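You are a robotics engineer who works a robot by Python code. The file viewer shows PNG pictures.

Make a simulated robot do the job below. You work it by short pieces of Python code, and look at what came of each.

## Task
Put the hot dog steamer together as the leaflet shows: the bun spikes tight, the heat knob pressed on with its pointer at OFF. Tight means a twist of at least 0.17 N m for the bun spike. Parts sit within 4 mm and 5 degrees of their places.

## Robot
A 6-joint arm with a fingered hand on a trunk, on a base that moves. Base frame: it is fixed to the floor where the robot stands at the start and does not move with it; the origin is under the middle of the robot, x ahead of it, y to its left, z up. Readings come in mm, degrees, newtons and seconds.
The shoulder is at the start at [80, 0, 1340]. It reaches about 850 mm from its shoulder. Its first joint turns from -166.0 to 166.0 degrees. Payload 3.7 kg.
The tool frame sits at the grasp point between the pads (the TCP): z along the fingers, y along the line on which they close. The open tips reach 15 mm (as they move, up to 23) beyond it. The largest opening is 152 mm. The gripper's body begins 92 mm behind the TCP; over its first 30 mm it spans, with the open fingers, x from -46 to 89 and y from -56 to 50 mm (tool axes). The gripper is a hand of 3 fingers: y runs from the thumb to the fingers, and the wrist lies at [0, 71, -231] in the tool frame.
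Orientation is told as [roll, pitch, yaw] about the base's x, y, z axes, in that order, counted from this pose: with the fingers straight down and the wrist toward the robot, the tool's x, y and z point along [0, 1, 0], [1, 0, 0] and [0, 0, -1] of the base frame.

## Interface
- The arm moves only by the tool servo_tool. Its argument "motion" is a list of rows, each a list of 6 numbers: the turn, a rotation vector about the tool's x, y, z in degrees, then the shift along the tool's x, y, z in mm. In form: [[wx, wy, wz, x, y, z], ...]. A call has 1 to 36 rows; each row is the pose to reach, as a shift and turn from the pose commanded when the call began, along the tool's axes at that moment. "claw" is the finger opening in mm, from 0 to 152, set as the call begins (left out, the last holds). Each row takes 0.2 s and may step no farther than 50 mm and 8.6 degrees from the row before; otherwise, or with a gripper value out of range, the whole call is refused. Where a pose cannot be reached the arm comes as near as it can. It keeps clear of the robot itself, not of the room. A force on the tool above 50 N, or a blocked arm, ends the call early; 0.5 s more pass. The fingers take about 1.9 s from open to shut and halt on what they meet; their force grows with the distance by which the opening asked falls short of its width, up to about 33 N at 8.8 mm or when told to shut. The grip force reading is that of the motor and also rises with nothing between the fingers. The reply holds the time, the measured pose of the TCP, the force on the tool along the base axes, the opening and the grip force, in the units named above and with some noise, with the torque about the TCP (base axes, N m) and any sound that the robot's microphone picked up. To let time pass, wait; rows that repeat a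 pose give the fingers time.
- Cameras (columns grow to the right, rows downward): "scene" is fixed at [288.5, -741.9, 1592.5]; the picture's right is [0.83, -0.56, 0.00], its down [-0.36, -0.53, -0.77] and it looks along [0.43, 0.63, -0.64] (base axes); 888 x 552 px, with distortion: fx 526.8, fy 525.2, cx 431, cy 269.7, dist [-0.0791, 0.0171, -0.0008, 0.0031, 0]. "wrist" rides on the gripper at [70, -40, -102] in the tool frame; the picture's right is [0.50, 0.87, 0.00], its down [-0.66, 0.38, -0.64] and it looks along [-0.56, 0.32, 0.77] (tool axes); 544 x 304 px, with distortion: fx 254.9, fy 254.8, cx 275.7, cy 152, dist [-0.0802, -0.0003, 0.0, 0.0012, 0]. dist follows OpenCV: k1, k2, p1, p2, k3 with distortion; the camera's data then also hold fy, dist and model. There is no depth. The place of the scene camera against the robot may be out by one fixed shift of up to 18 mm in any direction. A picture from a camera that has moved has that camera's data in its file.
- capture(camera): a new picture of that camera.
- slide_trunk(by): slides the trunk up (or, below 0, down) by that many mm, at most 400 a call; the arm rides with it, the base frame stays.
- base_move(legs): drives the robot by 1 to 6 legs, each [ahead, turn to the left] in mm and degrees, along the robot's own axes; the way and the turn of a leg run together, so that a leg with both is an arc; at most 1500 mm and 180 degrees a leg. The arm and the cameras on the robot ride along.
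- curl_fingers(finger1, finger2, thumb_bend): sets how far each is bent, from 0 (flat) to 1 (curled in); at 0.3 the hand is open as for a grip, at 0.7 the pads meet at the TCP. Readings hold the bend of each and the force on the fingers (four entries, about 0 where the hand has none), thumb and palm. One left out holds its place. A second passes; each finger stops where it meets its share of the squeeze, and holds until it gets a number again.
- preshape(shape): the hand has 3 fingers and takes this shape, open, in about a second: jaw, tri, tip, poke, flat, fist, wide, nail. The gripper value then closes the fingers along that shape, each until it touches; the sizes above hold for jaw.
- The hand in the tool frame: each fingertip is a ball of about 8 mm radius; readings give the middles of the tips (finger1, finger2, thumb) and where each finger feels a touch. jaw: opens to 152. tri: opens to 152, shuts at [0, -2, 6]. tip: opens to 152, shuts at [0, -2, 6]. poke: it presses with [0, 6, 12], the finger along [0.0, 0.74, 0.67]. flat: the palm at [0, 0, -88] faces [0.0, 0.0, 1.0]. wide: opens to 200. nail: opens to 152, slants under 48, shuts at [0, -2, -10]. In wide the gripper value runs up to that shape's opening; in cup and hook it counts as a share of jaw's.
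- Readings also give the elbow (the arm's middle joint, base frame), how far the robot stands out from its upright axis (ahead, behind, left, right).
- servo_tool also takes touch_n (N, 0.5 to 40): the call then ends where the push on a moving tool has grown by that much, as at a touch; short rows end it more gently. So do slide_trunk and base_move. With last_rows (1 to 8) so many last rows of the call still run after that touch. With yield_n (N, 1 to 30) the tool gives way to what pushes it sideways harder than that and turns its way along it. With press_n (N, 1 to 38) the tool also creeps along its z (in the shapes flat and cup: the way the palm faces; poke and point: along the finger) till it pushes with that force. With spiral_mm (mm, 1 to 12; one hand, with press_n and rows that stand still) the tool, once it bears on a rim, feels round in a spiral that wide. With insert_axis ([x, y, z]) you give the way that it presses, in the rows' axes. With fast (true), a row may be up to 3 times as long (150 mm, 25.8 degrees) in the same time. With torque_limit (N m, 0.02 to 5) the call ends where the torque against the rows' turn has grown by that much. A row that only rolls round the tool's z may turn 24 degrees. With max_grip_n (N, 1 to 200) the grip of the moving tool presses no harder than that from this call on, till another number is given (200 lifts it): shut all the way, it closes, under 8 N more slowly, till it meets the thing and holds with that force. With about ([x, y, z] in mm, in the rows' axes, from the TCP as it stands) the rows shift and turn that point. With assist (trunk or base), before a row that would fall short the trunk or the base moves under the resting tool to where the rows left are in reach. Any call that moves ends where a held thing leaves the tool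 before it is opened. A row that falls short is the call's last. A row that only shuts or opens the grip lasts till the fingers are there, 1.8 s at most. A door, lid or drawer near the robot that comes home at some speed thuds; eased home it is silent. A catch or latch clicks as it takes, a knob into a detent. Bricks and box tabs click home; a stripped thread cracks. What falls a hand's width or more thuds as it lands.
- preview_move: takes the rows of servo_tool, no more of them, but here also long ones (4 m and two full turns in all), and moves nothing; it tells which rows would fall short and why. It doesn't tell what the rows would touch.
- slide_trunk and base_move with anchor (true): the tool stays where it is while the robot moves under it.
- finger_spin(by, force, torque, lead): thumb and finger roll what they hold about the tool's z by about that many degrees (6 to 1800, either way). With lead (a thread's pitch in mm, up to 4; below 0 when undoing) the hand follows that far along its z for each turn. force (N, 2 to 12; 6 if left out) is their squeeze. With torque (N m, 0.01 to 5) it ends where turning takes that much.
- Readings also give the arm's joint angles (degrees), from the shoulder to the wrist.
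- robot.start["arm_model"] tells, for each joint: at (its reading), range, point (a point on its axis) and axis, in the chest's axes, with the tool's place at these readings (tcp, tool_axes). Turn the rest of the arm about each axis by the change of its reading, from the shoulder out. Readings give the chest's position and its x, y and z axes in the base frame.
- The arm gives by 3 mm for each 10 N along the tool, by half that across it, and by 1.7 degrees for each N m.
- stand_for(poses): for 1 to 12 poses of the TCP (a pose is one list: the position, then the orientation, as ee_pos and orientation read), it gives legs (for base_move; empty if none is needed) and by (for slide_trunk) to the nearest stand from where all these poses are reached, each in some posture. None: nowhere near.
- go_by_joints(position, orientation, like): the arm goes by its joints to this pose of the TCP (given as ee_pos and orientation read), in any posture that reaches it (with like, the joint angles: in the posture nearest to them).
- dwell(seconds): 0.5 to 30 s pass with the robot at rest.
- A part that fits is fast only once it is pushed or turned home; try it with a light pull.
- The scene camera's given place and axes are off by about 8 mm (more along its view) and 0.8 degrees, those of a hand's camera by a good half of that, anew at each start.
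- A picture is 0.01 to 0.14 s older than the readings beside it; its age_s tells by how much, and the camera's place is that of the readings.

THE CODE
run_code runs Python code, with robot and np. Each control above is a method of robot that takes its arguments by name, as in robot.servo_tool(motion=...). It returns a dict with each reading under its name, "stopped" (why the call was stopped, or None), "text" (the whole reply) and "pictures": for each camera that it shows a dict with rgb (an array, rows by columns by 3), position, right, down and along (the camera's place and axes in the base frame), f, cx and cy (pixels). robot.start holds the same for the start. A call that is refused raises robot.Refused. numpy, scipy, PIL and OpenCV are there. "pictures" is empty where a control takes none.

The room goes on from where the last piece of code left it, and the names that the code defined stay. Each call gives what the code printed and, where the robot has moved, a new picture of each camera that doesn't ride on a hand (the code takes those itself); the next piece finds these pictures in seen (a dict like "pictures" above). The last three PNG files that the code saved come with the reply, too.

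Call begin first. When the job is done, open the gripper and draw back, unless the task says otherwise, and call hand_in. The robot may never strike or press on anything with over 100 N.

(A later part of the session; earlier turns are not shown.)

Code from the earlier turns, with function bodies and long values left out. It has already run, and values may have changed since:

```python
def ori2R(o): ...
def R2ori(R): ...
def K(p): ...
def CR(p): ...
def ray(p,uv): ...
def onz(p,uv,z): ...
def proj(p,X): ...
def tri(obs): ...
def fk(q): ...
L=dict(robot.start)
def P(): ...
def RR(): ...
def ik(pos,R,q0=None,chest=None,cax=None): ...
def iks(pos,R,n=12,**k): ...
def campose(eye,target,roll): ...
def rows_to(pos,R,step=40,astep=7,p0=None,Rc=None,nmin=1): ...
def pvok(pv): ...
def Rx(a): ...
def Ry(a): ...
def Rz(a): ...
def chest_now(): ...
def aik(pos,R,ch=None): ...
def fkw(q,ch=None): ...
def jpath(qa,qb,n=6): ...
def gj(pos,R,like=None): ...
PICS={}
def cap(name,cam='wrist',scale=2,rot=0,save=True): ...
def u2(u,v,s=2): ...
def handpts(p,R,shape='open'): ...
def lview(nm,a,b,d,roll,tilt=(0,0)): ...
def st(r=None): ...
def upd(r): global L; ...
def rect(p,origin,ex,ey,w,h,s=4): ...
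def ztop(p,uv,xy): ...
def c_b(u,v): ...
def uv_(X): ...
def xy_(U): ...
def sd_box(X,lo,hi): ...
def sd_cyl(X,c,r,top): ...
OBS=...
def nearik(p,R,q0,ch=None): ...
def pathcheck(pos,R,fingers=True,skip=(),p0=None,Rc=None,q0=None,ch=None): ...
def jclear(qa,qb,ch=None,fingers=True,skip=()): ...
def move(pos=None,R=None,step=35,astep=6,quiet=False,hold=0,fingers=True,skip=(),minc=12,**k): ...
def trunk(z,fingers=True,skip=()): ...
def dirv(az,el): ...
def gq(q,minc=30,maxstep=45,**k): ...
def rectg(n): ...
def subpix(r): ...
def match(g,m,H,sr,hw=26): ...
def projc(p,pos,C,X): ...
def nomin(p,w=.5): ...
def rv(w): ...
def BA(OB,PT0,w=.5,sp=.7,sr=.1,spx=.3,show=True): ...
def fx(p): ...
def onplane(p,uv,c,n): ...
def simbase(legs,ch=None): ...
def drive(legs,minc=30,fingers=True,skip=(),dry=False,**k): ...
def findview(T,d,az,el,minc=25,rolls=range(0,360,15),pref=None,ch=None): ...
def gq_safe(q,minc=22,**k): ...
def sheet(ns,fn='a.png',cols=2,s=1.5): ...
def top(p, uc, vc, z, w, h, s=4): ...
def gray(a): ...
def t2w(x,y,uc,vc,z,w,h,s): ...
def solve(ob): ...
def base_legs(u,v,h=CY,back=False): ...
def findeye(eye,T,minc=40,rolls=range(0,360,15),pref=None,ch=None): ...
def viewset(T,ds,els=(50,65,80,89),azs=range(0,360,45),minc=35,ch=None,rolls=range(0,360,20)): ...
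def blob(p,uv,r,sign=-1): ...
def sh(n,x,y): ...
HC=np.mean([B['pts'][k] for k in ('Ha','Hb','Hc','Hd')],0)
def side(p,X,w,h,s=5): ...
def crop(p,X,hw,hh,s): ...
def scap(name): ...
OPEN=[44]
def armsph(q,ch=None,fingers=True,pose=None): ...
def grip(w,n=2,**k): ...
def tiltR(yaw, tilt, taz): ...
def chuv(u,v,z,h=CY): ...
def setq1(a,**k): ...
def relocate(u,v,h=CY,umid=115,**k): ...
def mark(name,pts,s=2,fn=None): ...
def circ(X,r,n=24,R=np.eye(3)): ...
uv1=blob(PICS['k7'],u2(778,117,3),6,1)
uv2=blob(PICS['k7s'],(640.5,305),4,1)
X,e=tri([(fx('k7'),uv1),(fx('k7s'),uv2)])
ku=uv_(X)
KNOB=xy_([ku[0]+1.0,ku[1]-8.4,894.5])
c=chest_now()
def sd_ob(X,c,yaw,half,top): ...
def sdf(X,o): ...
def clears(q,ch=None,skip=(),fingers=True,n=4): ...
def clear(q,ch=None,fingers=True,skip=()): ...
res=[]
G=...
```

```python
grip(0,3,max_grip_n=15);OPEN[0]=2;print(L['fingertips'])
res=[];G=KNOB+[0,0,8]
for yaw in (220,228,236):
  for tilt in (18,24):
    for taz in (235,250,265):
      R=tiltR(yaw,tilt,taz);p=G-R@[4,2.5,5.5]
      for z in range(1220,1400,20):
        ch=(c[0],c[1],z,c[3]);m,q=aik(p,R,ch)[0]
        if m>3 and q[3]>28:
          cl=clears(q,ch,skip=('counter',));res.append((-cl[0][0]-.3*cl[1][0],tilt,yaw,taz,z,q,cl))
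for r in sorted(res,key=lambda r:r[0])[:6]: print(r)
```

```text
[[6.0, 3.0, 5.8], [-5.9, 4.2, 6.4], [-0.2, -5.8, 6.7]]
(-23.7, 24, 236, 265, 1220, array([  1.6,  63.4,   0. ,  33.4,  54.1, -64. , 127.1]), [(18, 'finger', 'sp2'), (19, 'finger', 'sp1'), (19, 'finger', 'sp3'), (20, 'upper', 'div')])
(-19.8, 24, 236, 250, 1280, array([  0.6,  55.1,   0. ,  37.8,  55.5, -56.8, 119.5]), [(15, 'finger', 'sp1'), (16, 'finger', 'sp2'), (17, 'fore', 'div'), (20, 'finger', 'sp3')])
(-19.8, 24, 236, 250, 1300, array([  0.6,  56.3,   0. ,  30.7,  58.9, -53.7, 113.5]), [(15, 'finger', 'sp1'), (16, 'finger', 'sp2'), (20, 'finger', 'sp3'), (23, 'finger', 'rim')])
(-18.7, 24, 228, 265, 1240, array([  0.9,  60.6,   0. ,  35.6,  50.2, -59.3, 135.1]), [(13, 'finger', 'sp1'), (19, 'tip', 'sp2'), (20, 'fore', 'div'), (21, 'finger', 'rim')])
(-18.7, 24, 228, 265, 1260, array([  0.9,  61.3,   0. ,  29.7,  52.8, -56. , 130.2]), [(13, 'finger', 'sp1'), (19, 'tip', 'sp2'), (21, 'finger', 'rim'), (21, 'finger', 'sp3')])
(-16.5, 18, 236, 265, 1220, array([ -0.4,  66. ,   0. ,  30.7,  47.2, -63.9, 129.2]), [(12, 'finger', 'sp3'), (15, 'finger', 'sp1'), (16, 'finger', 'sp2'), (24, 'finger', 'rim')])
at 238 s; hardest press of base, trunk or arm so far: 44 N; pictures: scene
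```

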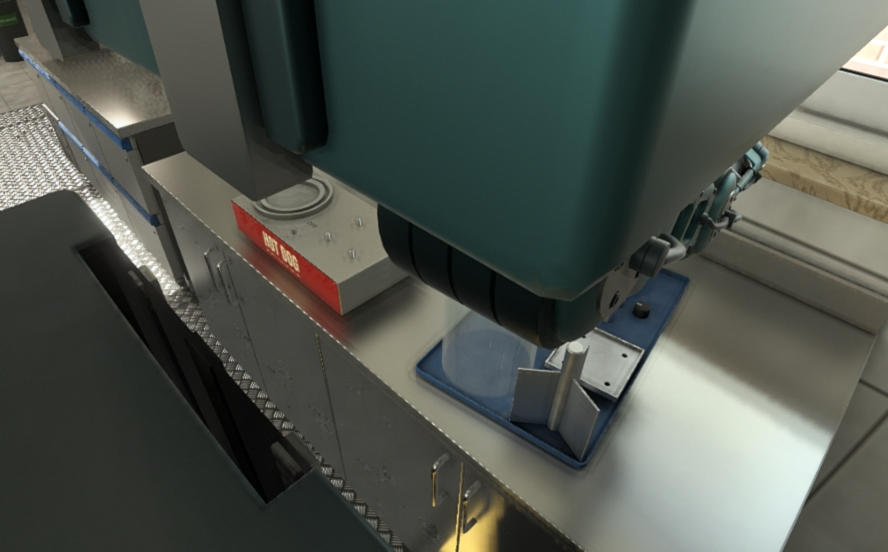

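```python
RD=tiltR(236,24,260);PD=G-RD@[4,2.5,5.5];DR=xy_([945,-553,0])-np.r_[KNOB[:2],0]
for z in (1260,1270,1280):
    ch=(c[0],c[1],z,c[3]);m,q=aik(PD,RD,ch)[0];m2,q2=aik(PD+DR,RD,ch)[0];print(z,q,clears(q,ch,n=3),q2,clears(q2,ch,n=3))
def chk(r):
    if r['stopped']: st(r);raise RuntimeError(r['stopped'])
    return r
def trunk_by(dz,skip=(),minc=8,fingers=True,**k):
    c=chest_now();w=min((clear(L['joint angles'],(c[0],c[1],c[2]+t*dz,c[3]),fingers,skip) for t in np.linspace(0,1,14)[1:]),key=lambda c:c[0])
    if dz<0 and w[0]<minc: raise RuntimeError('clearance %s'%(w,))
    r=chk(upd(robot.slide_trunk(by=float(dz),**k)));st(r);return r
trunk_by(1475-chest_now()[2])
move(PD+[0,0,1475-1272+15],RD,hold=1)
trunk_by(-203,touch_n=3)
move(PD+[0,0,12],RD,step=5,hold=2,minc=8);cap('k8',save=False);mark('k8',circ(KNOB,15))
r=move(PD-[0,0,8],RD,step=1,touch_n=2,minc=5);print(L['fingertips'],L.get('touch'));
tips=np.array(L['fingertips'])@RR().T+P();print('tips world',tips)
```

```text
1260 [  1.3  60.8   0.   30.1  56.8 -59.1 120.2] [(17, 'finger', 'sp2'), (18, 'finger', 'sp1'), (19, 'finger', 'sp3')] [  2.9  50.9   0.   51.4  52.7 -66.9 129.6] [(1, 'upper', 'div'), (16, 'finger', 'rim'), (20, 'finger', 'sp2')]
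1270 [  1.3  61.8   0.   25.8  58.6 -57.3 116.9] [(17, 'finger', 'sp2'), (18, 'finger', 'sp1'), (19, 'finger', 'sp3')] [  2.9  50.7   0.   49.6  53.4 -65.7 127.8] [(5, 'fore', 'div'), (16, 'finger', 'rim'), (20, 'finger', 'sp2')]
1280 [  1.3  64.3   0.   18.   61.7 -54.6 111.3] [(17, 'finger', 'sp2'), (18, 'finger', 'sp1'), (19, 'finger', 'sp3')] [  2.9  50.7   0.   47.6  54.2 -64.5 126. ] [(9, 'fore', 'div'), (16, 'finger', 'rim'), (20, 'finger', 'sp2')]
t 238.3 pos [1032.5, -382.6, 1059.4] ori [-0.7, 4.0, -131.9] F [0.8, 0.3, -0.9] T [-0.02, -0.01, 0.01] gap 0.2 g 15.2 q [-4.5, 59.5, 0.0, 27.6, 29.5, -52.5, 136.1] STOP: None
t 240.3 pos [1049.8, -358.3, 1126.2] ori [-10.5, 22.0, -126.1] F [-1.3, 0.6, -0.9] T [0.01, 0.01, -0.02] gap 0.2 g 14.7 q [1.3, 61.1, 0.0, 29.9, 57.0, -59.0, 120.4] STOP: None
t 253.5 pos [1050.1, -358.0, 923.1] ori [-10.5, 22.0, -126.2] F [0.3, 0.5, -0.8] T [0.0, -0.03, 0.03] gap 0.2 g 14.9 q [1.3, 61.1, 0.0, 29.5, 57.2, -58.8, 120.0] STOP: None
t 254.8 pos [1050.5, -357.9, 923.6] ori [-9.8, 21.4, -125.9] F [0.8, -0.3, 0.2] T [0.0, -0.02, 0.01] gap 0.2 g 15.0 q [1.1, 61.1, 0.0, 30.0, 56.2, -58.9, 120.5] STOP: None
    ['mean force: [-0.11, 0.05, -0.06]']
t 258.1 pos [1049.1, -357.8, 912.4] ori [-10.3, 21.7, -125.9] F [0.1, 0.3, 1.6] T [0.01, -0.03, 0.02] gap 0.2 g 14.5 q [1.3, 61.6, 0.0, 26.1, 58.3, -57.3, 117.2] STOP: stopped in row 14: the force on the tool changed by as much as was asked; the commanded pose now lies on the row's line, as far along as the tool got
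    ["stopped in row 14: the force on the tool changed by as much as was asked; the commanded pose now lies on the row's line, as far along as the tool got"]
[[6.0, 3.0, 5.8], [-5.9, 4.2, 6.4], [-0.2, -5.8, 6.7]] None
tips world [[1052.9 -360.9  905. ]
 [1042.3 -355.3  906. ]
 [1052.6 -350.7  908.5]]
at 258 s; hardest press of base, trunk or arm so far: 44 N; pictures: scene, k8.png
```

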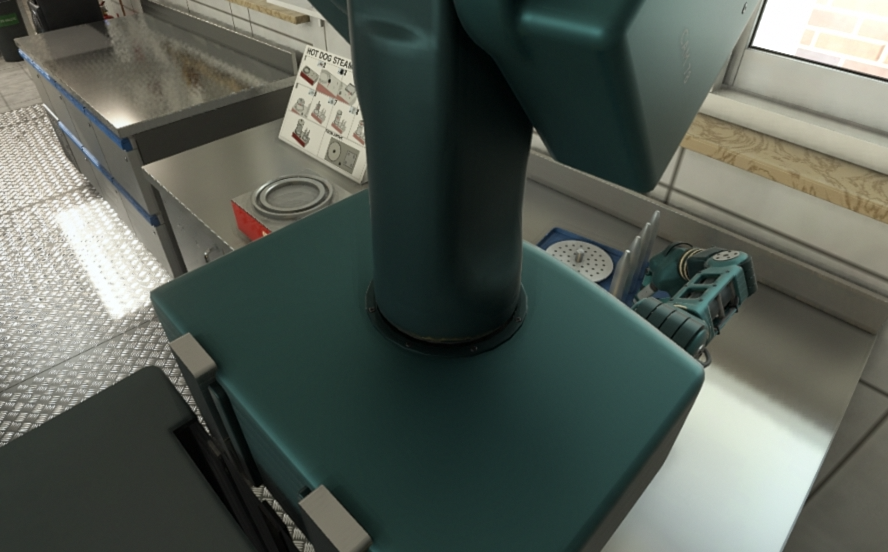

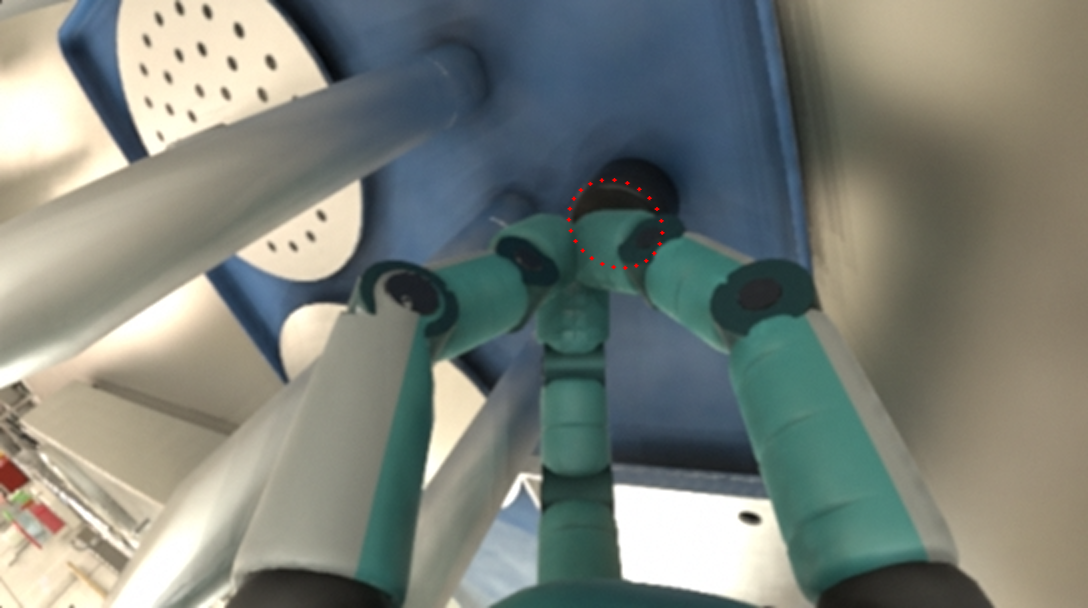

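```python
def nudge(d,w=(0,0,0),n=1,hold=2,show=True,**k):
    """shift (base axes) and turn from the commanded pose"""
    Rc=RR();d=Rc.T@np.array(d,float);w=Rc.T@np.array(w,float)
    rows=[np.r_[w*i/n,d*i/n].tolist() for i in range(1,n+1)];rows+= [rows[-1]]*hold
    r=upd(robot.servo_tool(motion=rows,**k))
    if show: sm(r)
    return r
def sm(r=None):
    r=r or L;print('pos',r['ee_pos'],'ori',r['orientation'],'F',r.get('mean force',r['wrist_force']),'T',r['wrist_torque'],'gap',r['finger_gap'],'g',r['grasp_force'],'touch',r.get('touch'),'STOP' if r['stopped'] else '',(r['stopped'] or '')[:90])
    ex=[l for l in r['text'].split('\n') if any(k in l for k in ('sound','click','heard','thud','crack','spiral','sank','went'))]
    if ex: print('    >>',ex)
upd(robot.dwell(seconds=.5));sm()
for i in range(4):
    nudge([0,0,-1],hold=3)
    if L['mean force'][2]>3: break
print(np.array(L['fingertips'])@RR().T+P());print(L['text'])
```

```text
pos [1049.2, -357.7, 912.4] ori [-10.3, 21.7, -125.9] F [-0.07, 0.07, 0.83] T [0.01, 0.03, 0.02] gap 0.2 g 14.5 touch None  
pos [1049.2, -357.8, 912.2] ori [-10.3, 21.7, -125.9] F [-0.11, 0.26, 2.05] T [0.0, -0.04, -0.02] gap 0.2 g 15.1 touch None  
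pos [1049.2, -357.9, 912.1] ori [-10.2, 21.8, -126.0] F [-0.18, 0.44, 4.25] T [0.0, 0.02, 0.02] gap 0.2 g 15.1 touch None  
[[1053.  -361.   904.7]
 [1042.4 -355.4  905.7]
 [1052.7 -350.8  908.2]]
t: 260.3
ee_pos: [1049.2, -357.9, 912.1]
orientation: [-10.2, 21.8, -126.0]
wrist_force: [0.3, -0.3, 4.5]
mean force: [-0.18, 0.44, 4.25]
wrist_torque: [0.0, 0.02, 0.02]
finger_gap: 0.2
grasp_force: 15.1
shape: tip
bend: [0.71, 0.7, 0.7]
finger forces: [0.0, 0.0, 0.0, 0.1, 0.0, 0.0]
fingertips: [[6.0, 3.0, 5.8], [-5.9, 4.2, 6.4], [-0.2, -5.8, 6.7]]
joint angles: [1.3, 61.9, 0.0, 25.3, 58.7, -57.0, 116.6]
elbow: [736.5, -544.4, 1145.0]
joints allow a turn about the tool's z of: [30.0, 0.0]
trunk travel left (down, up): [-634.0, 206.0]
robot x, y, heading: [345.8, -611.5, 10.3]
stands out: [827.0, 268.0, 304.0, 304.0]
chest position: [345.3, -608.7, 1274.4]
chest axes: [[0.9841, 0.1774, 0.0006], [-0.1774, 0.9841, 0.0001], [-0.0006, -0.0002, 1.0]]
hardest press of base, trunk or arm so far: 44 N
at 260 s; hardest press of base, trunk or arm so far: 44 N; pictures: scene
```

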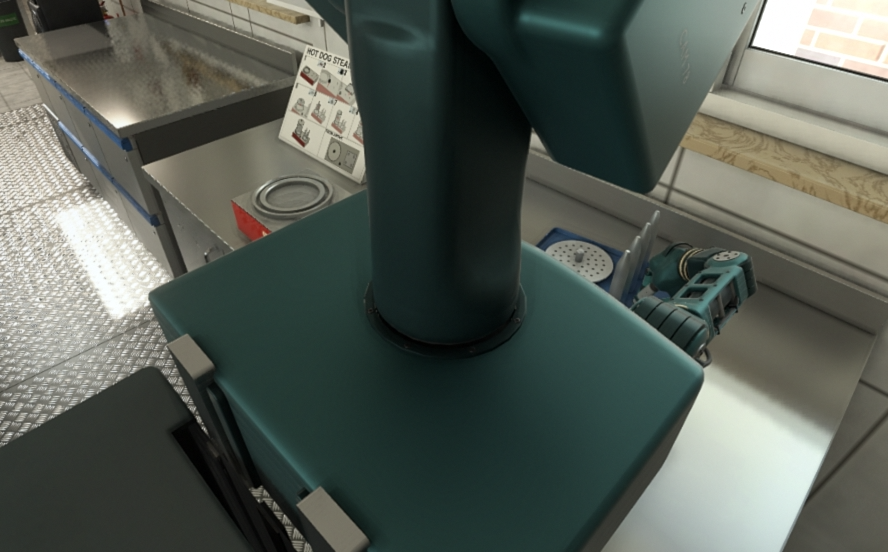

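```python
DR=xy_([948,-553,0])-np.r_[KNOB[:2],0]
for i in range(4):
    dz=float(np.clip((L['mean force'][2]-4)/2.2,-1,1.5))
    chk(nudge(DR/4+[0,0,dz],n=3,hold=2))
nudge([0,0,25],n=3);trunk_by(60);grip(40);upd(robot.dwell(seconds=.5));cap('k9',save=False);mark('k9',circ(KNOB+DR,15))
```

```text
pos [1044.7, -362.1, 913.5] ori [-10.2, 21.9, -126.0] F [0.89, 1.18, 3.76] T [0.0, -0.03, 0.02] gap 0.2 g 15.1 touch None  
pos [1038.9, -368.3, 913.0] ori [-10.2, 21.8, -126.0] F [-0.14, 0.37, 4.05] T [0.02, 0.02, 0.01] gap 0.2 g 14.7 touch None  
pos [1033.2, -372.2, 910.4] ori [-10.3, 21.7, -126.0] F [0.35, 0.26, 2.57] T [-0.01, -0.05, -0.03] gap 0.2 g 14.9 touch None  
pos [1027.1, -377.3, 909.9] ori [-10.3, 21.7, -126.0] F [-0.35, -0.13, 1.76] T [0.03, 0.01, 0.03] gap 0.2 g 15.3 touch None  
pos [1028.1, -376.6, 935.7] ori [-10.3, 21.7, -126.0] F [-0.22, -0.02, 0.4] T [0.0, 0.01, -0.01] gap 0.2 g 15.7 touch None  
t 267.4 pos [1028.8, -376.9, 993.4] ori [-10.3, 21.7, -126.0] F [0.3, -0.3, 0.9] T [0.0, 0.01, 0.02] gap 0.2 g 14.5 q [2.8, 52.0, 0.0, 51.6, 52.1, -67.7, 130.9] STOP: None
at 269 s; hardest press of base, trunk or arm so far: 44 N; pictures: scene, k9.png
```

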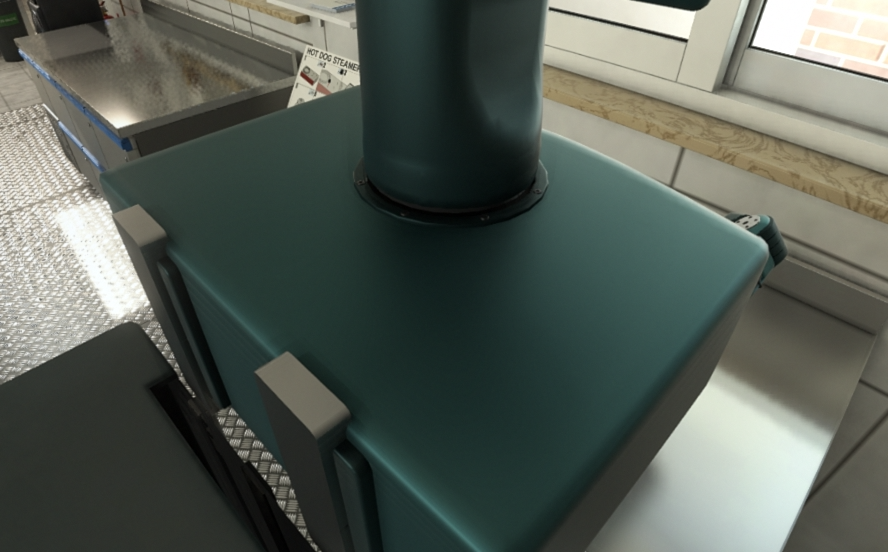

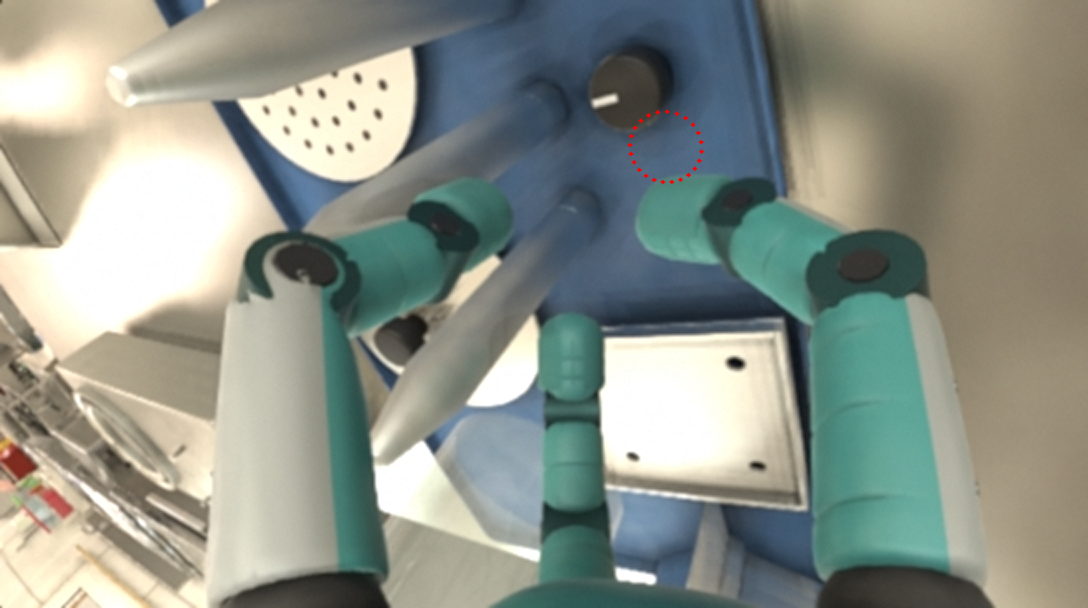

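```python
uv=blob(PICS['k9'],u2(605,101),6,1);X=onz(fx('k9'),uv,894.8);print(uv_(X))
OPEN[0]=37;c=chest_now();res=[]
for yaw in (227,229,231,233):
  for tilt in (12,14):
    for taz in (235,245,255,265):
      R=tiltR(yaw,tilt,taz);tp_=np.array([[23,13.2,6],[-23,13.2,6],[0,-26.5,6]])@R.T
      p=np.r_[KNOB[:2],0]-R[:,2]*6;p[2]=882-tp_[:,2].min()
      for z in range(1220,1320,10):
        ch=(c[0],c[1],z,c[3]);m,q=aik(p,R,ch)[0]
        if m>3 and q[3]>26:
          cl=clears(q,ch,skip=('counter','rim'));res.append((tilt,-min(x[0]*(1 if x[1] in('finger','palm','tip','neck') else .4) for x in cl),yaw,taz,z,q,cl,(tp_[:,2]+p[2]),p))
for t in (12,14):
    for r in sorted([r for r in res if r[0]==t],key=lambda r:r[1])[:3]: print(r)
```

```text
[ 970.2 -530.8  894.8]
(12, -7, 229, 265, 1220, array([ -2.8,  66.9,   0. ,  28.1,  37. , -59.5, 137.8]), [(7, 'finger', 'sp1'), (8, 'finger', 'sp3'), (19, 'upper', 'divp'), (21, 'tip', 'sp2')], array([882. , 887.6, 891.5]), array([1051.6, -361.1,  892.9]))
(12, -7, 231, 255, 1240, array([ -2.9,  63.9,   0. ,  30.1,  38.2, -57.9, 133.9]), [(7, 'finger', 'sp1'), (7, 'finger', 'sp3'), (19, 'palm', 'sp2'), (21, 'upper', 'divp')], array([882. , 885.9, 891.5]), array([1051.4, -361.1,  892.3]))
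(12, -7, 231, 255, 1250, array([ -2.9,  64.5,   0. ,  26.6,  39.4, -55.6, 131.7]), [(7, 'finger', 'sp1'), (7, 'finger', 'sp3'), (19, 'palm', 'sp2'), (30, 'upper', 'divp')], array([882. , 885.9, 891.5]), array([1051.4, -361.1,  892.3]))
(14, -9, 231, 255, 1250, array([ -2.3,  62.4,   0. ,  30.4,  41.1, -56.6, 131.8]), [(9, 'finger', 'sp1'), (9, 'finger', 'sp3'), (20, 'tip', 'sp2'), (24, 'fore', 'div')], array([882. , 886.5, 893. ]), array([1051.4, -361.3,  893. ]))
(14, -9, 231, 255, 1260, array([ -2.3,  63.1,   0. ,  26.7,  42.5, -54.4, 129.4]), [(9, 'finger', 'sp1'), (9, 'finger', 'sp3'), (20, 'tip', 'sp2'), (32, 'fore', 'div')], array([882. , 886.5, 893. ]), array([1051.4, -361.3,  893. ]))
(14, -8.8, 231, 265, 1220, array([ -1.9,  66.5,   0. ,  28.3,  40.7, -60.2, 134.5]), [(9, 'finger', 'sp3'), (10, 'finger', 'sp1'), (20, 'tip', 'sp2'), (22, 'upper', 'divp')], array([882. , 888.2, 893.1]), array([1051.6, -361.3,  893.6]))
at 269 s; hardest press of base, trunk or arm so far: 44 N; pictures: none, as the robot has not moved
```

```python
KNOB=xy_([971.2,-539.0,894.5])
grip(37)
RD=tiltR(231,12.5,255);tp_=np.array([[23,13.2,6],[-23,13.2,6],[0,-26.5,6]])@RD.T
PD=np.r_[KNOB[:2],0]-RD[:,2]*6;PD[2]=882-tp_[:,2].min()
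trunk_by(1440-chest_now()[2])
move(PD+[0,0,1440-1250],RD,hold=2);move(PD+[0,0,chest_now()[2]-1250],RD,hold=2)
trunk_by(-100,touch_n=2,minc=4);cap('k10',save=False)
trunk_by(-65,touch_n=2,minc=4);upd(robot.dwell(seconds=.5));sm();cap('k11',save=False);print(PD)
sheet([mark('k10',circ(KNOB,15),fn='x.png'),mark('k11',circ(KNOB,15),fn='x.png')],cols=1,s=1)
```

```text
t 271.6 pos [1028.0, -377.1, 1100.8] ori [-10.3, 21.7, -126.0] F [0.5, 0.7, 0.0] T [0.03, -0.04, -0.02] gap 36.7 g 0.0 q [2.8, 52.1, 0.0, 52.1, 51.9, -68.0, 131.3] STOP: None
t 272.7 pos [1049.8, -362.3, 1083.8] ori [-5.2, 11.5, -129.3] F [-0.6, 0.6, -1.1] T [0.02, 0.03, -0.01] gap 37.1 g 0.1 q [-2.6, 63.0, 0.0, 30.4, 39.3, -57.5, 132.8] STOP: None
    ['mean force: [0.53, -0.4, -0.22]']
t 273.4 pos [1051.3, -361.9, 1082.4] ori [-5.2, 11.5, -129.9] F [-0.3, 0.0, 0.2] T [0.01, -0.02, 0.0] gap 37.1 g 0.0 q [-2.7, 62.7, 0.0, 30.6, 39.1, -57.0, 133.2] STOP: None
    ['mean force: [-0.33, -0.08, -0.08]']
t 280.3 pos [1051.0, -361.4, 982.8] ori [-5.2, 11.5, -129.9] F [0.5, -0.3, -0.5] T [-0.01, 0.01, 0.03] gap 37.1 g 0.1 q [-2.7, 63.2, 0.0, 28.3, 39.9, -55.7, 131.8] STOP: None
t 284.9 pos [1050.7, -362.6, 918.7] ori [-5.2, 11.5, -129.9] F [0.0, 0.8, 0.5] T [-0.03, 0.01, -0.03] gap 37.1 g 0.0 q [-2.6, 63.0, 0.0, 29.2, 39.6, -56.3, 132.3] STOP: None
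pos [1050.7, -362.6, 918.7] ori [-5.2, 11.5, -129.9] F [0.42, 0.41, -0.25] T [0.01, 0.02, -0.01] gap 37.1 g 0.1 touch None  
[1050.1 -362.1  892.5]
at 285 s; hardest press of base, trunk or arm so far: 44 N; pictures: scene, x.png, a.png
```

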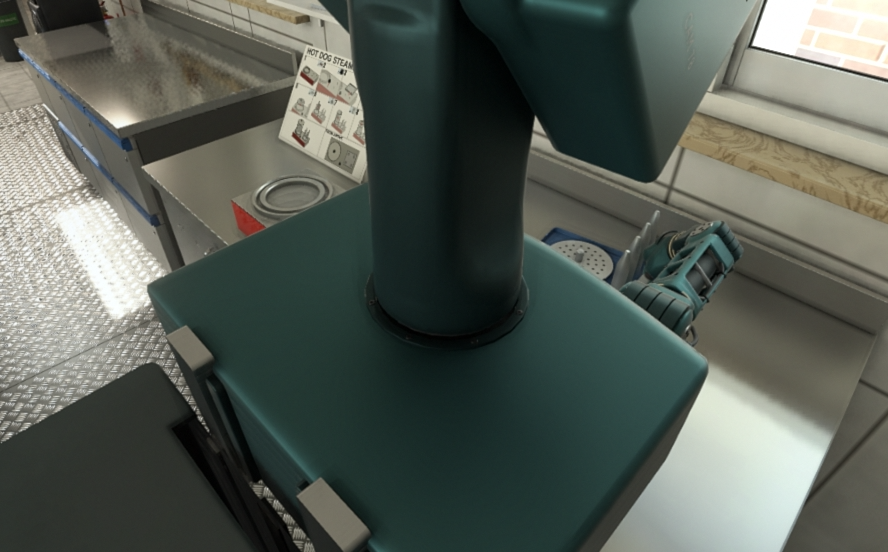

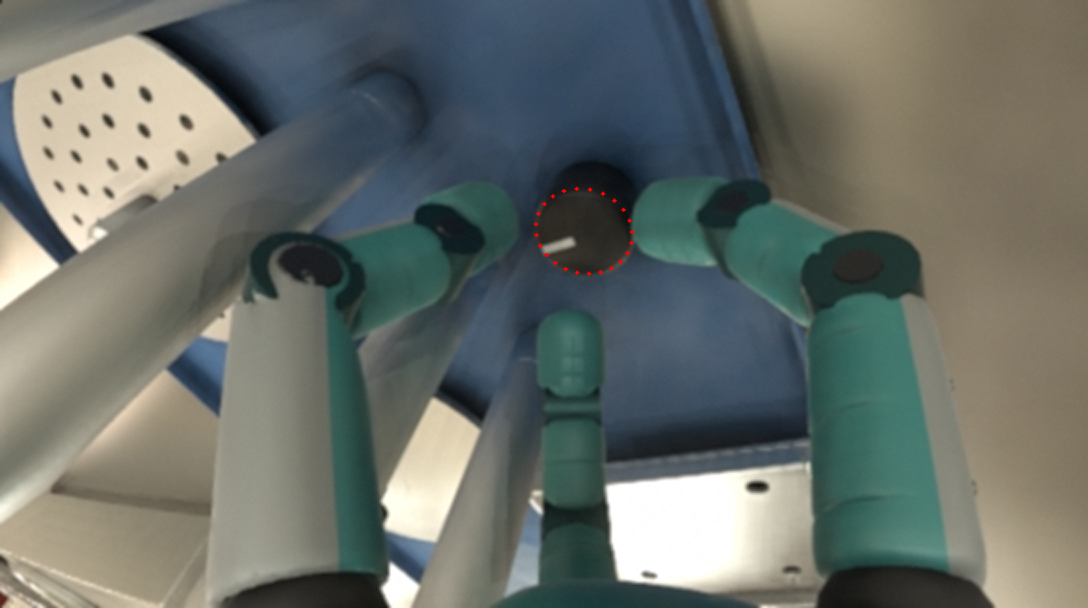

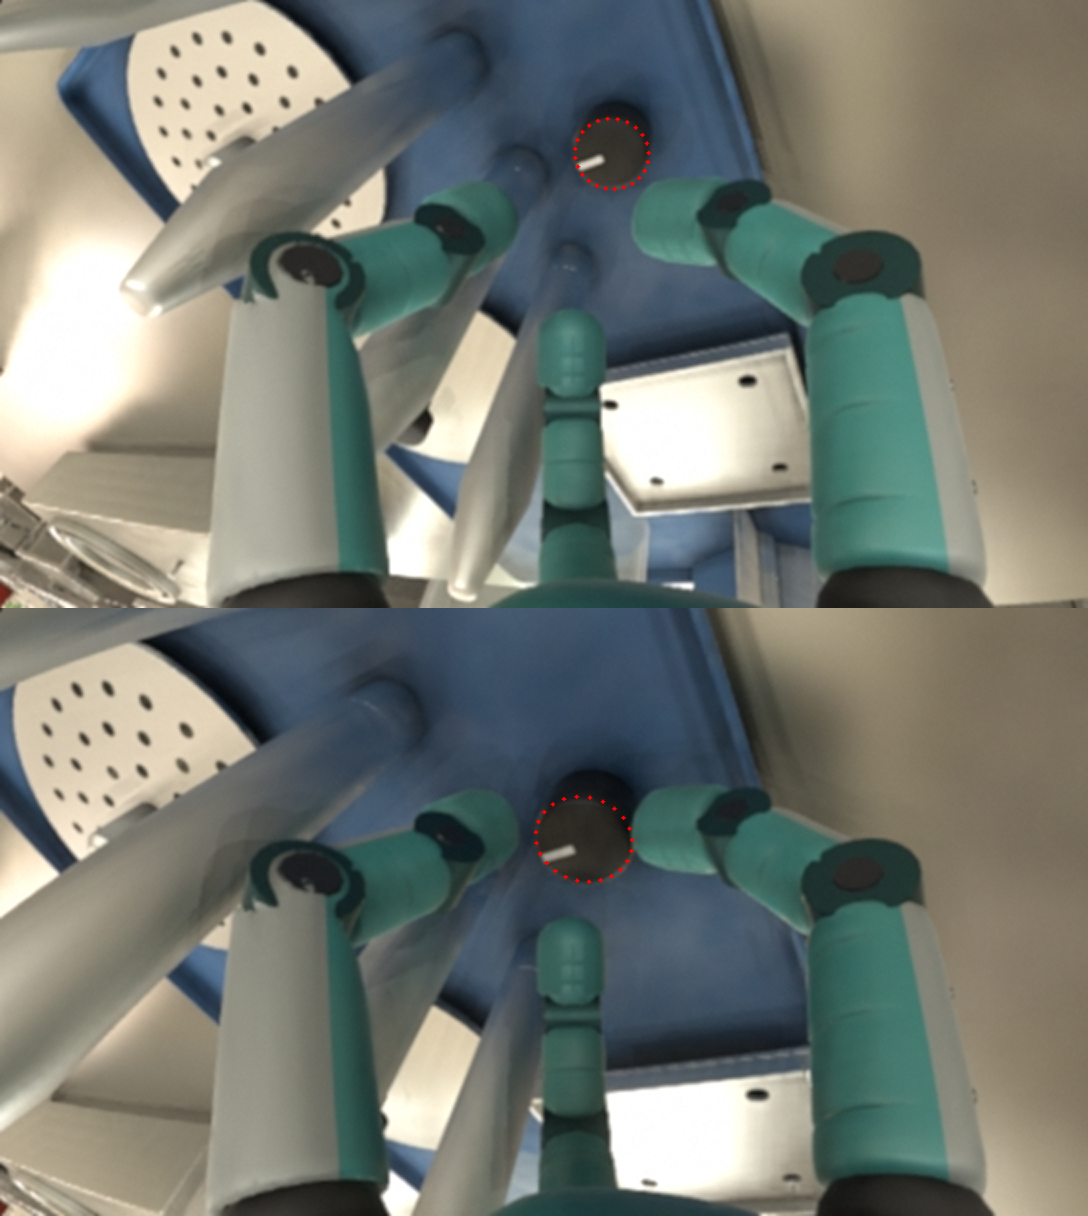

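```python
r=upd(robot.slide_trunk(by=-26,touch_n=2));sm();print(np.array(L['fingertips'])@RR().T+P())
cap('k12',save=False)
grip(0,4,max_grip_n=5);OPEN[0]=30;sm();print(np.array(L['fingertips'])@RR().T+P(),L['finger forces']);cap('k13',save=False)
sheet([mark('k12',circ(KNOB,15),fn='x.png'),mark('k13',circ(KNOB,15),fn='x.png')],cols=1,s=1)
```

```text
pos [1051.0, -362.2, 894.1] ori [-5.2, 11.6, -129.8] F [0.2, -0.4, 1.3] T [-0.05, -0.01, -0.02] gap 36.1 g 0.0 touch [[19.9, 16.9, 16.1], None, None] STOP the force on the tool changed by as much as was asked; the commanded pose is now the measu
[[1061.1 -384.9  883.5]
 [1024.4 -356.1  886.6]
 [1067.3 -341.7  893.4]]
pos [1051.3, -360.6, 893.3] ori [-5.2, 11.5, -129.7] F [-0.1, -0.26, 0.7] T [0.0, 0.02, 0.03] gap 29.4 g 5.8 touch [[13.4, 9.8, 6.1], [-14.4, 7.5, 5.8], [-0.2, -15.5, 6.8]]  
[[1058.2 -379.2  883.4]
 [1029.4 -355.4  887. ]
 [1064.7 -342.5  891.4]] [4.2, 4.6, 0.0, 0.1, 4.0, 0.1]
at 289 s; hardest press of base, trunk or arm so far: 44 N; pictures: scene, x.png, a.png
```

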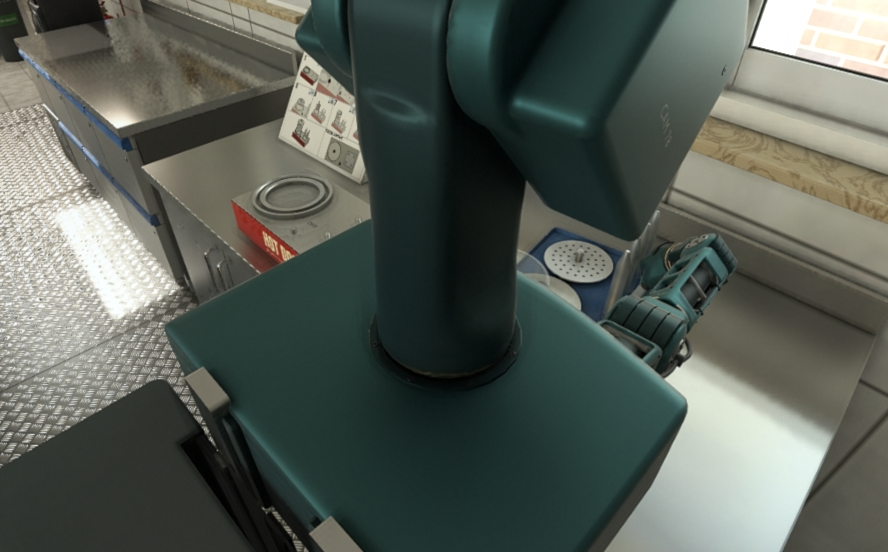

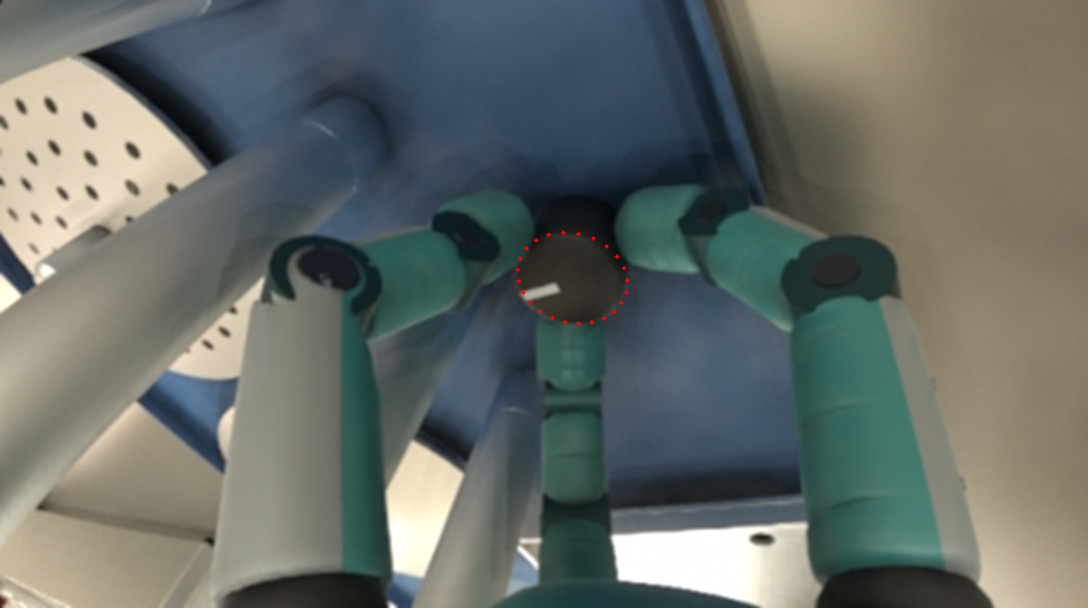

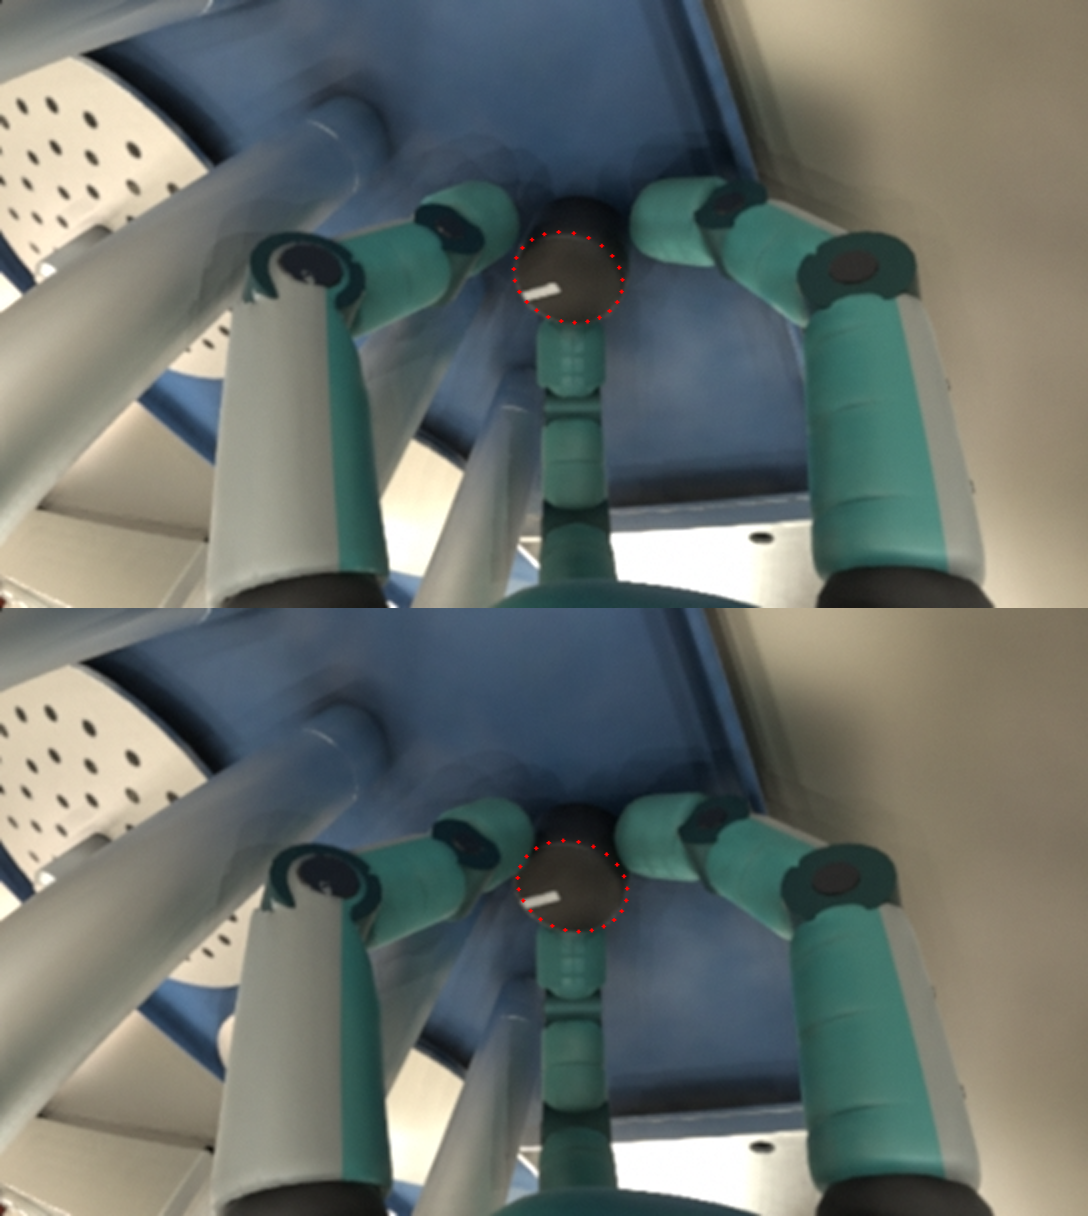

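```python
DR=xy_([947,-550,0])-np.r_[KNOB[:2],0]
for i in range(3):
    chk(nudge(DR/3+[0,0,.5 if i==0 else 0],n=4,hold=2))
cap('k14',save=False);mark('k14',circ(KNOB+DR,15));print(np.array(L['fingertips'])@RR().T+P(),L['finger forces'])
```

```text
pos [1043.9, -366.9, 892.2] ori [-5.2, 11.5, -129.7] F [-0.01, -0.16, -0.01] T [0.03, 0.0, -0.06] gap 29.4 g 5.4 touch [[12.8, 8.9, 5.8], [-14.3, 8.2, 6.6], [-1.0, -16.8, 5.9]]  
pos [1035.9, -373.0, 893.7] ori [-5.2, 11.5, -129.7] F [0.04, -0.25, 0.14] T [0.03, 0.03, -0.03] gap 29.4 g 5.1 touch [[13.2, 9.2, 7.5], [-13.9, 7.6, 6.8], [-1.1, -16.0, 6.4]]  
pos [1028.4, -377.7, 894.3] ori [-5.1, 11.6, -129.8] F [0.31, 0.3, -0.18] T [-0.01, 0.03, -0.02] gap 29.4 g 5.0 touch [[13.3, 9.7, 6.3], [-13.4, 8.3, 5.6], [-0.3, -15.9, 6.4]]  
[[1035.3 -396.3  884.4]
 [1006.6 -372.4  887.9]
 [1041.8 -359.6  892.5]] [4.2, 4.6, 0.1, 0.0, 3.9, 0.1]
at 293 s; hardest press of base, trunk or arm so far: 44 N; pictures: scene, k14.png
```

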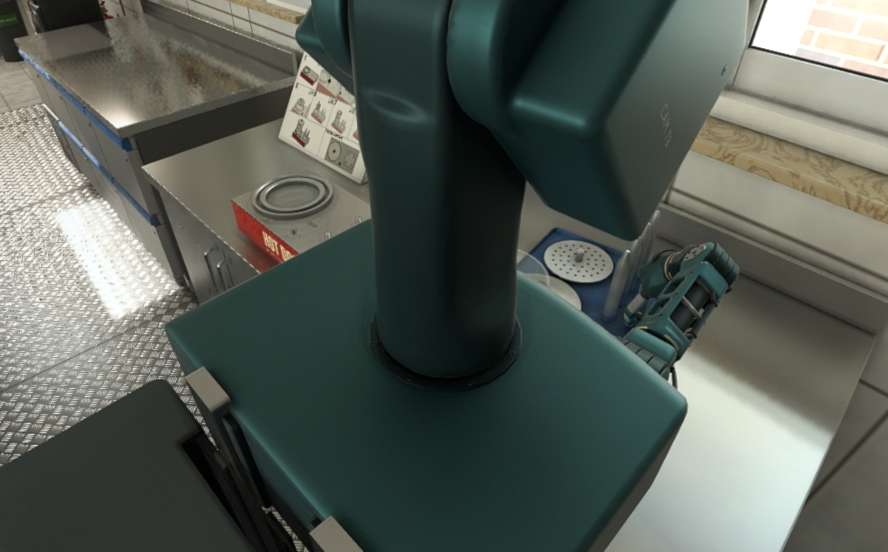

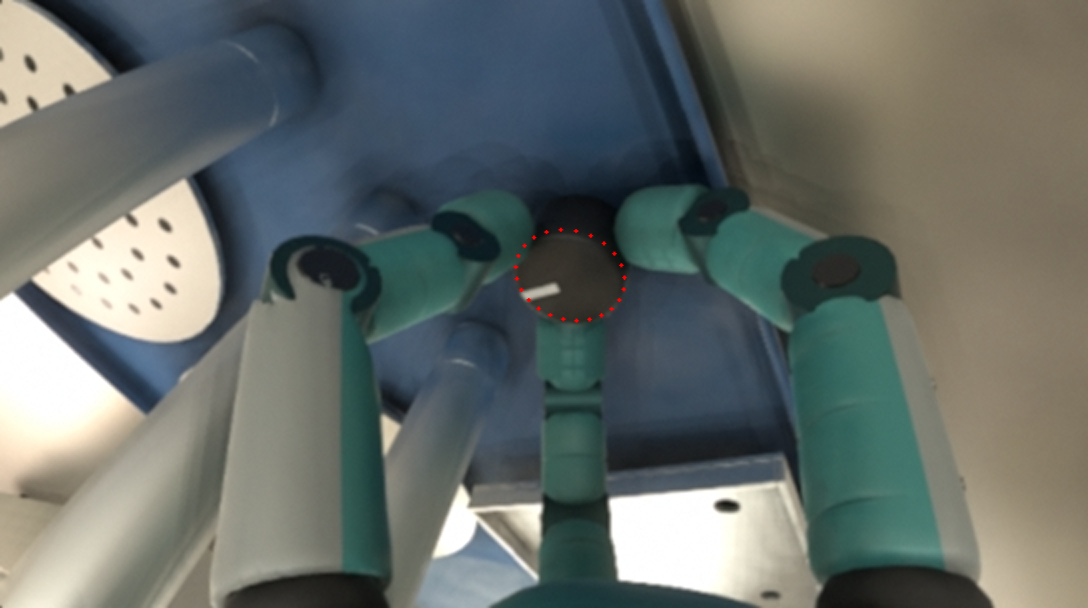

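```python
nudge([0,0,-1],hold=2);grip(37,3);sm();cap('k15',save=False)
nudge([0,0,3],hold=1)
uv=blob(PICS['k15'],u2(540,293),8,1);X=onz(fx('k15'),uv,894.8);print(uv_(X))
KNOB=X-dirv(105,0)*8.4;KNOB[2]=894.5;print(uv_(KNOB))
trunk_by(35)
RK=tiltR(226,3.5,250);PK=np.r_[KNOB[:2],885]-RK[:,2]*6
print(pathcheck(PK+[0,0,36],RK))
move(PK+[0,0,36],RK,step=3,astep=1.5,hold=2,minc=6,touch_n=2);cap('k16',save=False);mark('k16',circ(KNOB,15))
print(pathcheck(PK,RK,skip=('counter','rim')))
```

```text
pos [1029.7, -376.3, 892.6] ori [-5.2, 11.5, -129.8] F [-0.26, 0.09, 0.11] T [0.02, -0.04, 0.0] gap 29.4 g 5.2 touch [[13.3, 10.6, 5.7], [-13.4, 8.0, 6.1], [-0.9, -15.5, 6.5]]  
pos [1028.8, -376.3, 893.4] ori [-5.1, 11.5, -129.7] F [-0.45, 1.14, 1.17] T [-0.07, -0.01, -0.01] gap 35.4 g 0.1 touch [[36.4, 21.6, -0.7], None, None]  
pos [1029.8, -376.7, 897.3] ori [-5.1, 11.5, -129.8] F [-0.1, 1.7, 1.7] T [-0.03, 0.0, -0.02] gap 35.3 g 0.0 touch [[36.2, 21.7, 2.4], None, None]  
[ 945.1 -540.1  894.8]
[ 945.8 -548.5  894.5]
t 296.7 pos [1029.3, -376.2, 930.5] ori [-5.3, 11.5, -129.8] F [-0.4, 0.3, -1.3] T [0.01, 0.0, 0.03] gap 36.1 g 0.1 q [-1.7, 53.8, 0.0, 50.2, 36.1, -66.2, 139.8] STOP: None
((24.3, array([ -5.5,  57.5,   0. ,  45. ,  23.4, -65.8, 147.7])), (9, 'palm', 'sp1'))
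t 298.6 pos [1028.0, -376.5, 927.6] ori [-1.1, 3.5, -134.0] F [0.5, -0.3, -0.7] T [0.02, 0.0, -0.01] gap 36.1 g 0.0 q [-5.5, 57.1, 0.0, 45.8, 23.2, -65.9, 147.7] STOP: None
    ['mean force: [-0.02, 0.33, -0.27]']
((26.1, array([ -5.4,  57.1,   0. ,  41.8,  24.1, -62.4, 145.9])), (9, 'palm', 'sp1'))
at 299 s; hardest press of base, trunk or arm so far: 44 N; pictures: scene, k16.png
```

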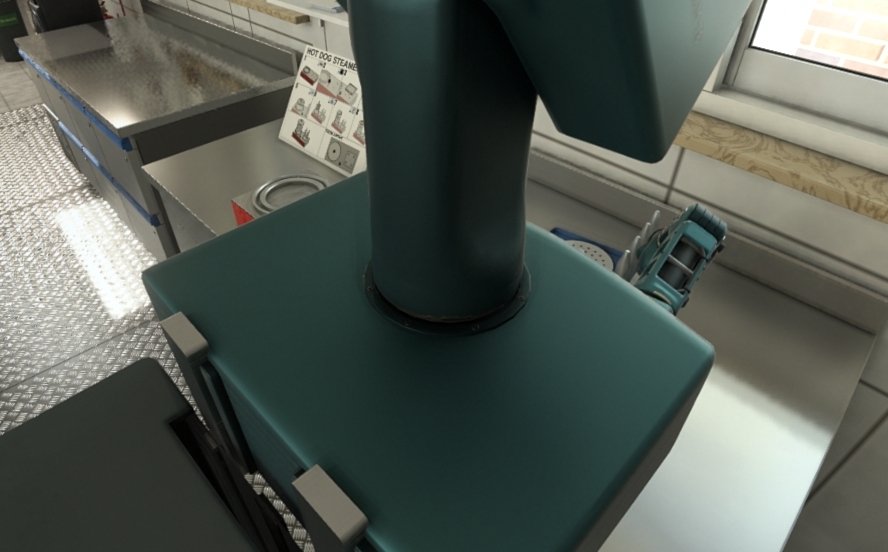

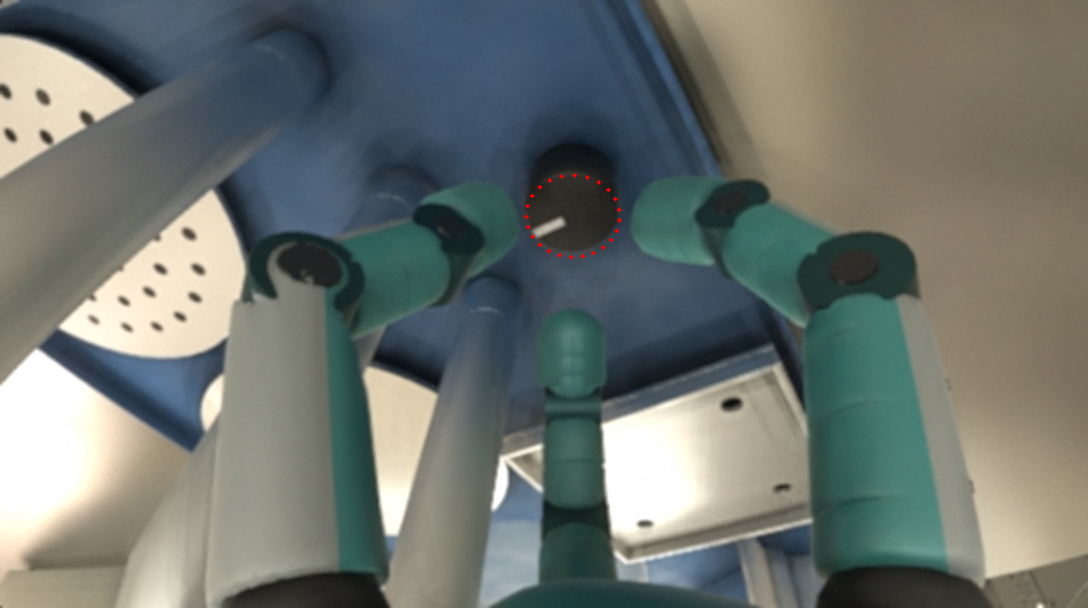

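```python
uv=blob(PICS['k16'],u2(550,228),8,1);X=onz(fx('k16'),uv,894.8);KNOB=X-dirv(105,0)*8.4;KNOB[2]=894.5;print(uv_(KNOB))
PK=np.r_[KNOB[:2],884.5]-RK[:,2]*6
move(PK+[0,0,14],RK,step=6,hold=2,minc=6,skip=('counter','rim'),quiet=True);sm()
move(PK,RK,step=2,hold=2,minc=6,skip=('counter','rim'),touch_n=3.5,quiet=True);sm();print(np.array(L['fingertips'])@RR().T+P())
grip(0,4,max_grip_n=8);OPEN[0]=30;sm();print(np.array(L['fingertips'])@RR().T+P(),L['finger forces']);cap('k17',save=False);mark('k17',circ(KNOB,15))
```

```text
[ 946.6 -548.6  894.5]
pos [1026.4, -375.1, 905.4] ori [-1.7, 3.2, -134.0] F [-0.34, 0.08, 0.02] T [-0.02, -0.01, -0.01] gap 36.1 g 0.1 touch None  
t 302.7 pos [1028.4, -374.4, 890.7] ori [-1.4, 2.7, -133.9] F [-0.3, 0.2, 0.0] T [0.0, -0.01, 0.0] gap 36.9 g 0.1 q [-5.7, 58.4, 0.0, 35.2, 24.9, -58.0, 143.8] STOP: stopped in row 10: the force on the tool changed by as much as was asked; the commanded pose now lies on the row's line, as far along as the tool got
    ['mean force: [0.0, -0.6, 2.95]', 'touch: [[19.1, 17.0, 15.2], -, -]', "stopped in row 10: the force on the tool changed by as much as was asked; the commanded pose now lies on the row's line, as far along as the tool got"]
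pos [1028.4, -374.4, 890.7] ori [-1.4, 2.7, -133.9] F [0.0, -0.6, 2.95] T [0.0, -0.01, 0.0] gap 36.9 g 0.1 touch [[19.1, 17.0, 15.2], None, None] STOP stopped in row 10: the force on the tool changed by as much as was asked; the commanded po
[[1036.1 -399.3  883.3]
 [1003.5 -367.6  884.5]
 [1046.8 -355.2  886.1]]
pos [1028.5, -374.6, 890.5] ori [-1.5, 2.8, -133.9] F [0.0, 0.08, 0.68] T [0.02, -0.01, 0.04] gap 28.3 g 7.7 touch [[15.4, 8.5, 6.4], [-12.5, 7.0, 3.7], [-0.6, -15.0, 4.1]]  
[[1035.3 -396.1  883.8]
 [1008.5 -369.2  884.2]
 [1042.6 -359.7  885.5]] [5.8, 6.9, 0.0, 0.1, 6.3, 0.0]
at 304 s; hardest press of base, trunk or arm so far: 44 N; pictures: scene, k17.png
```

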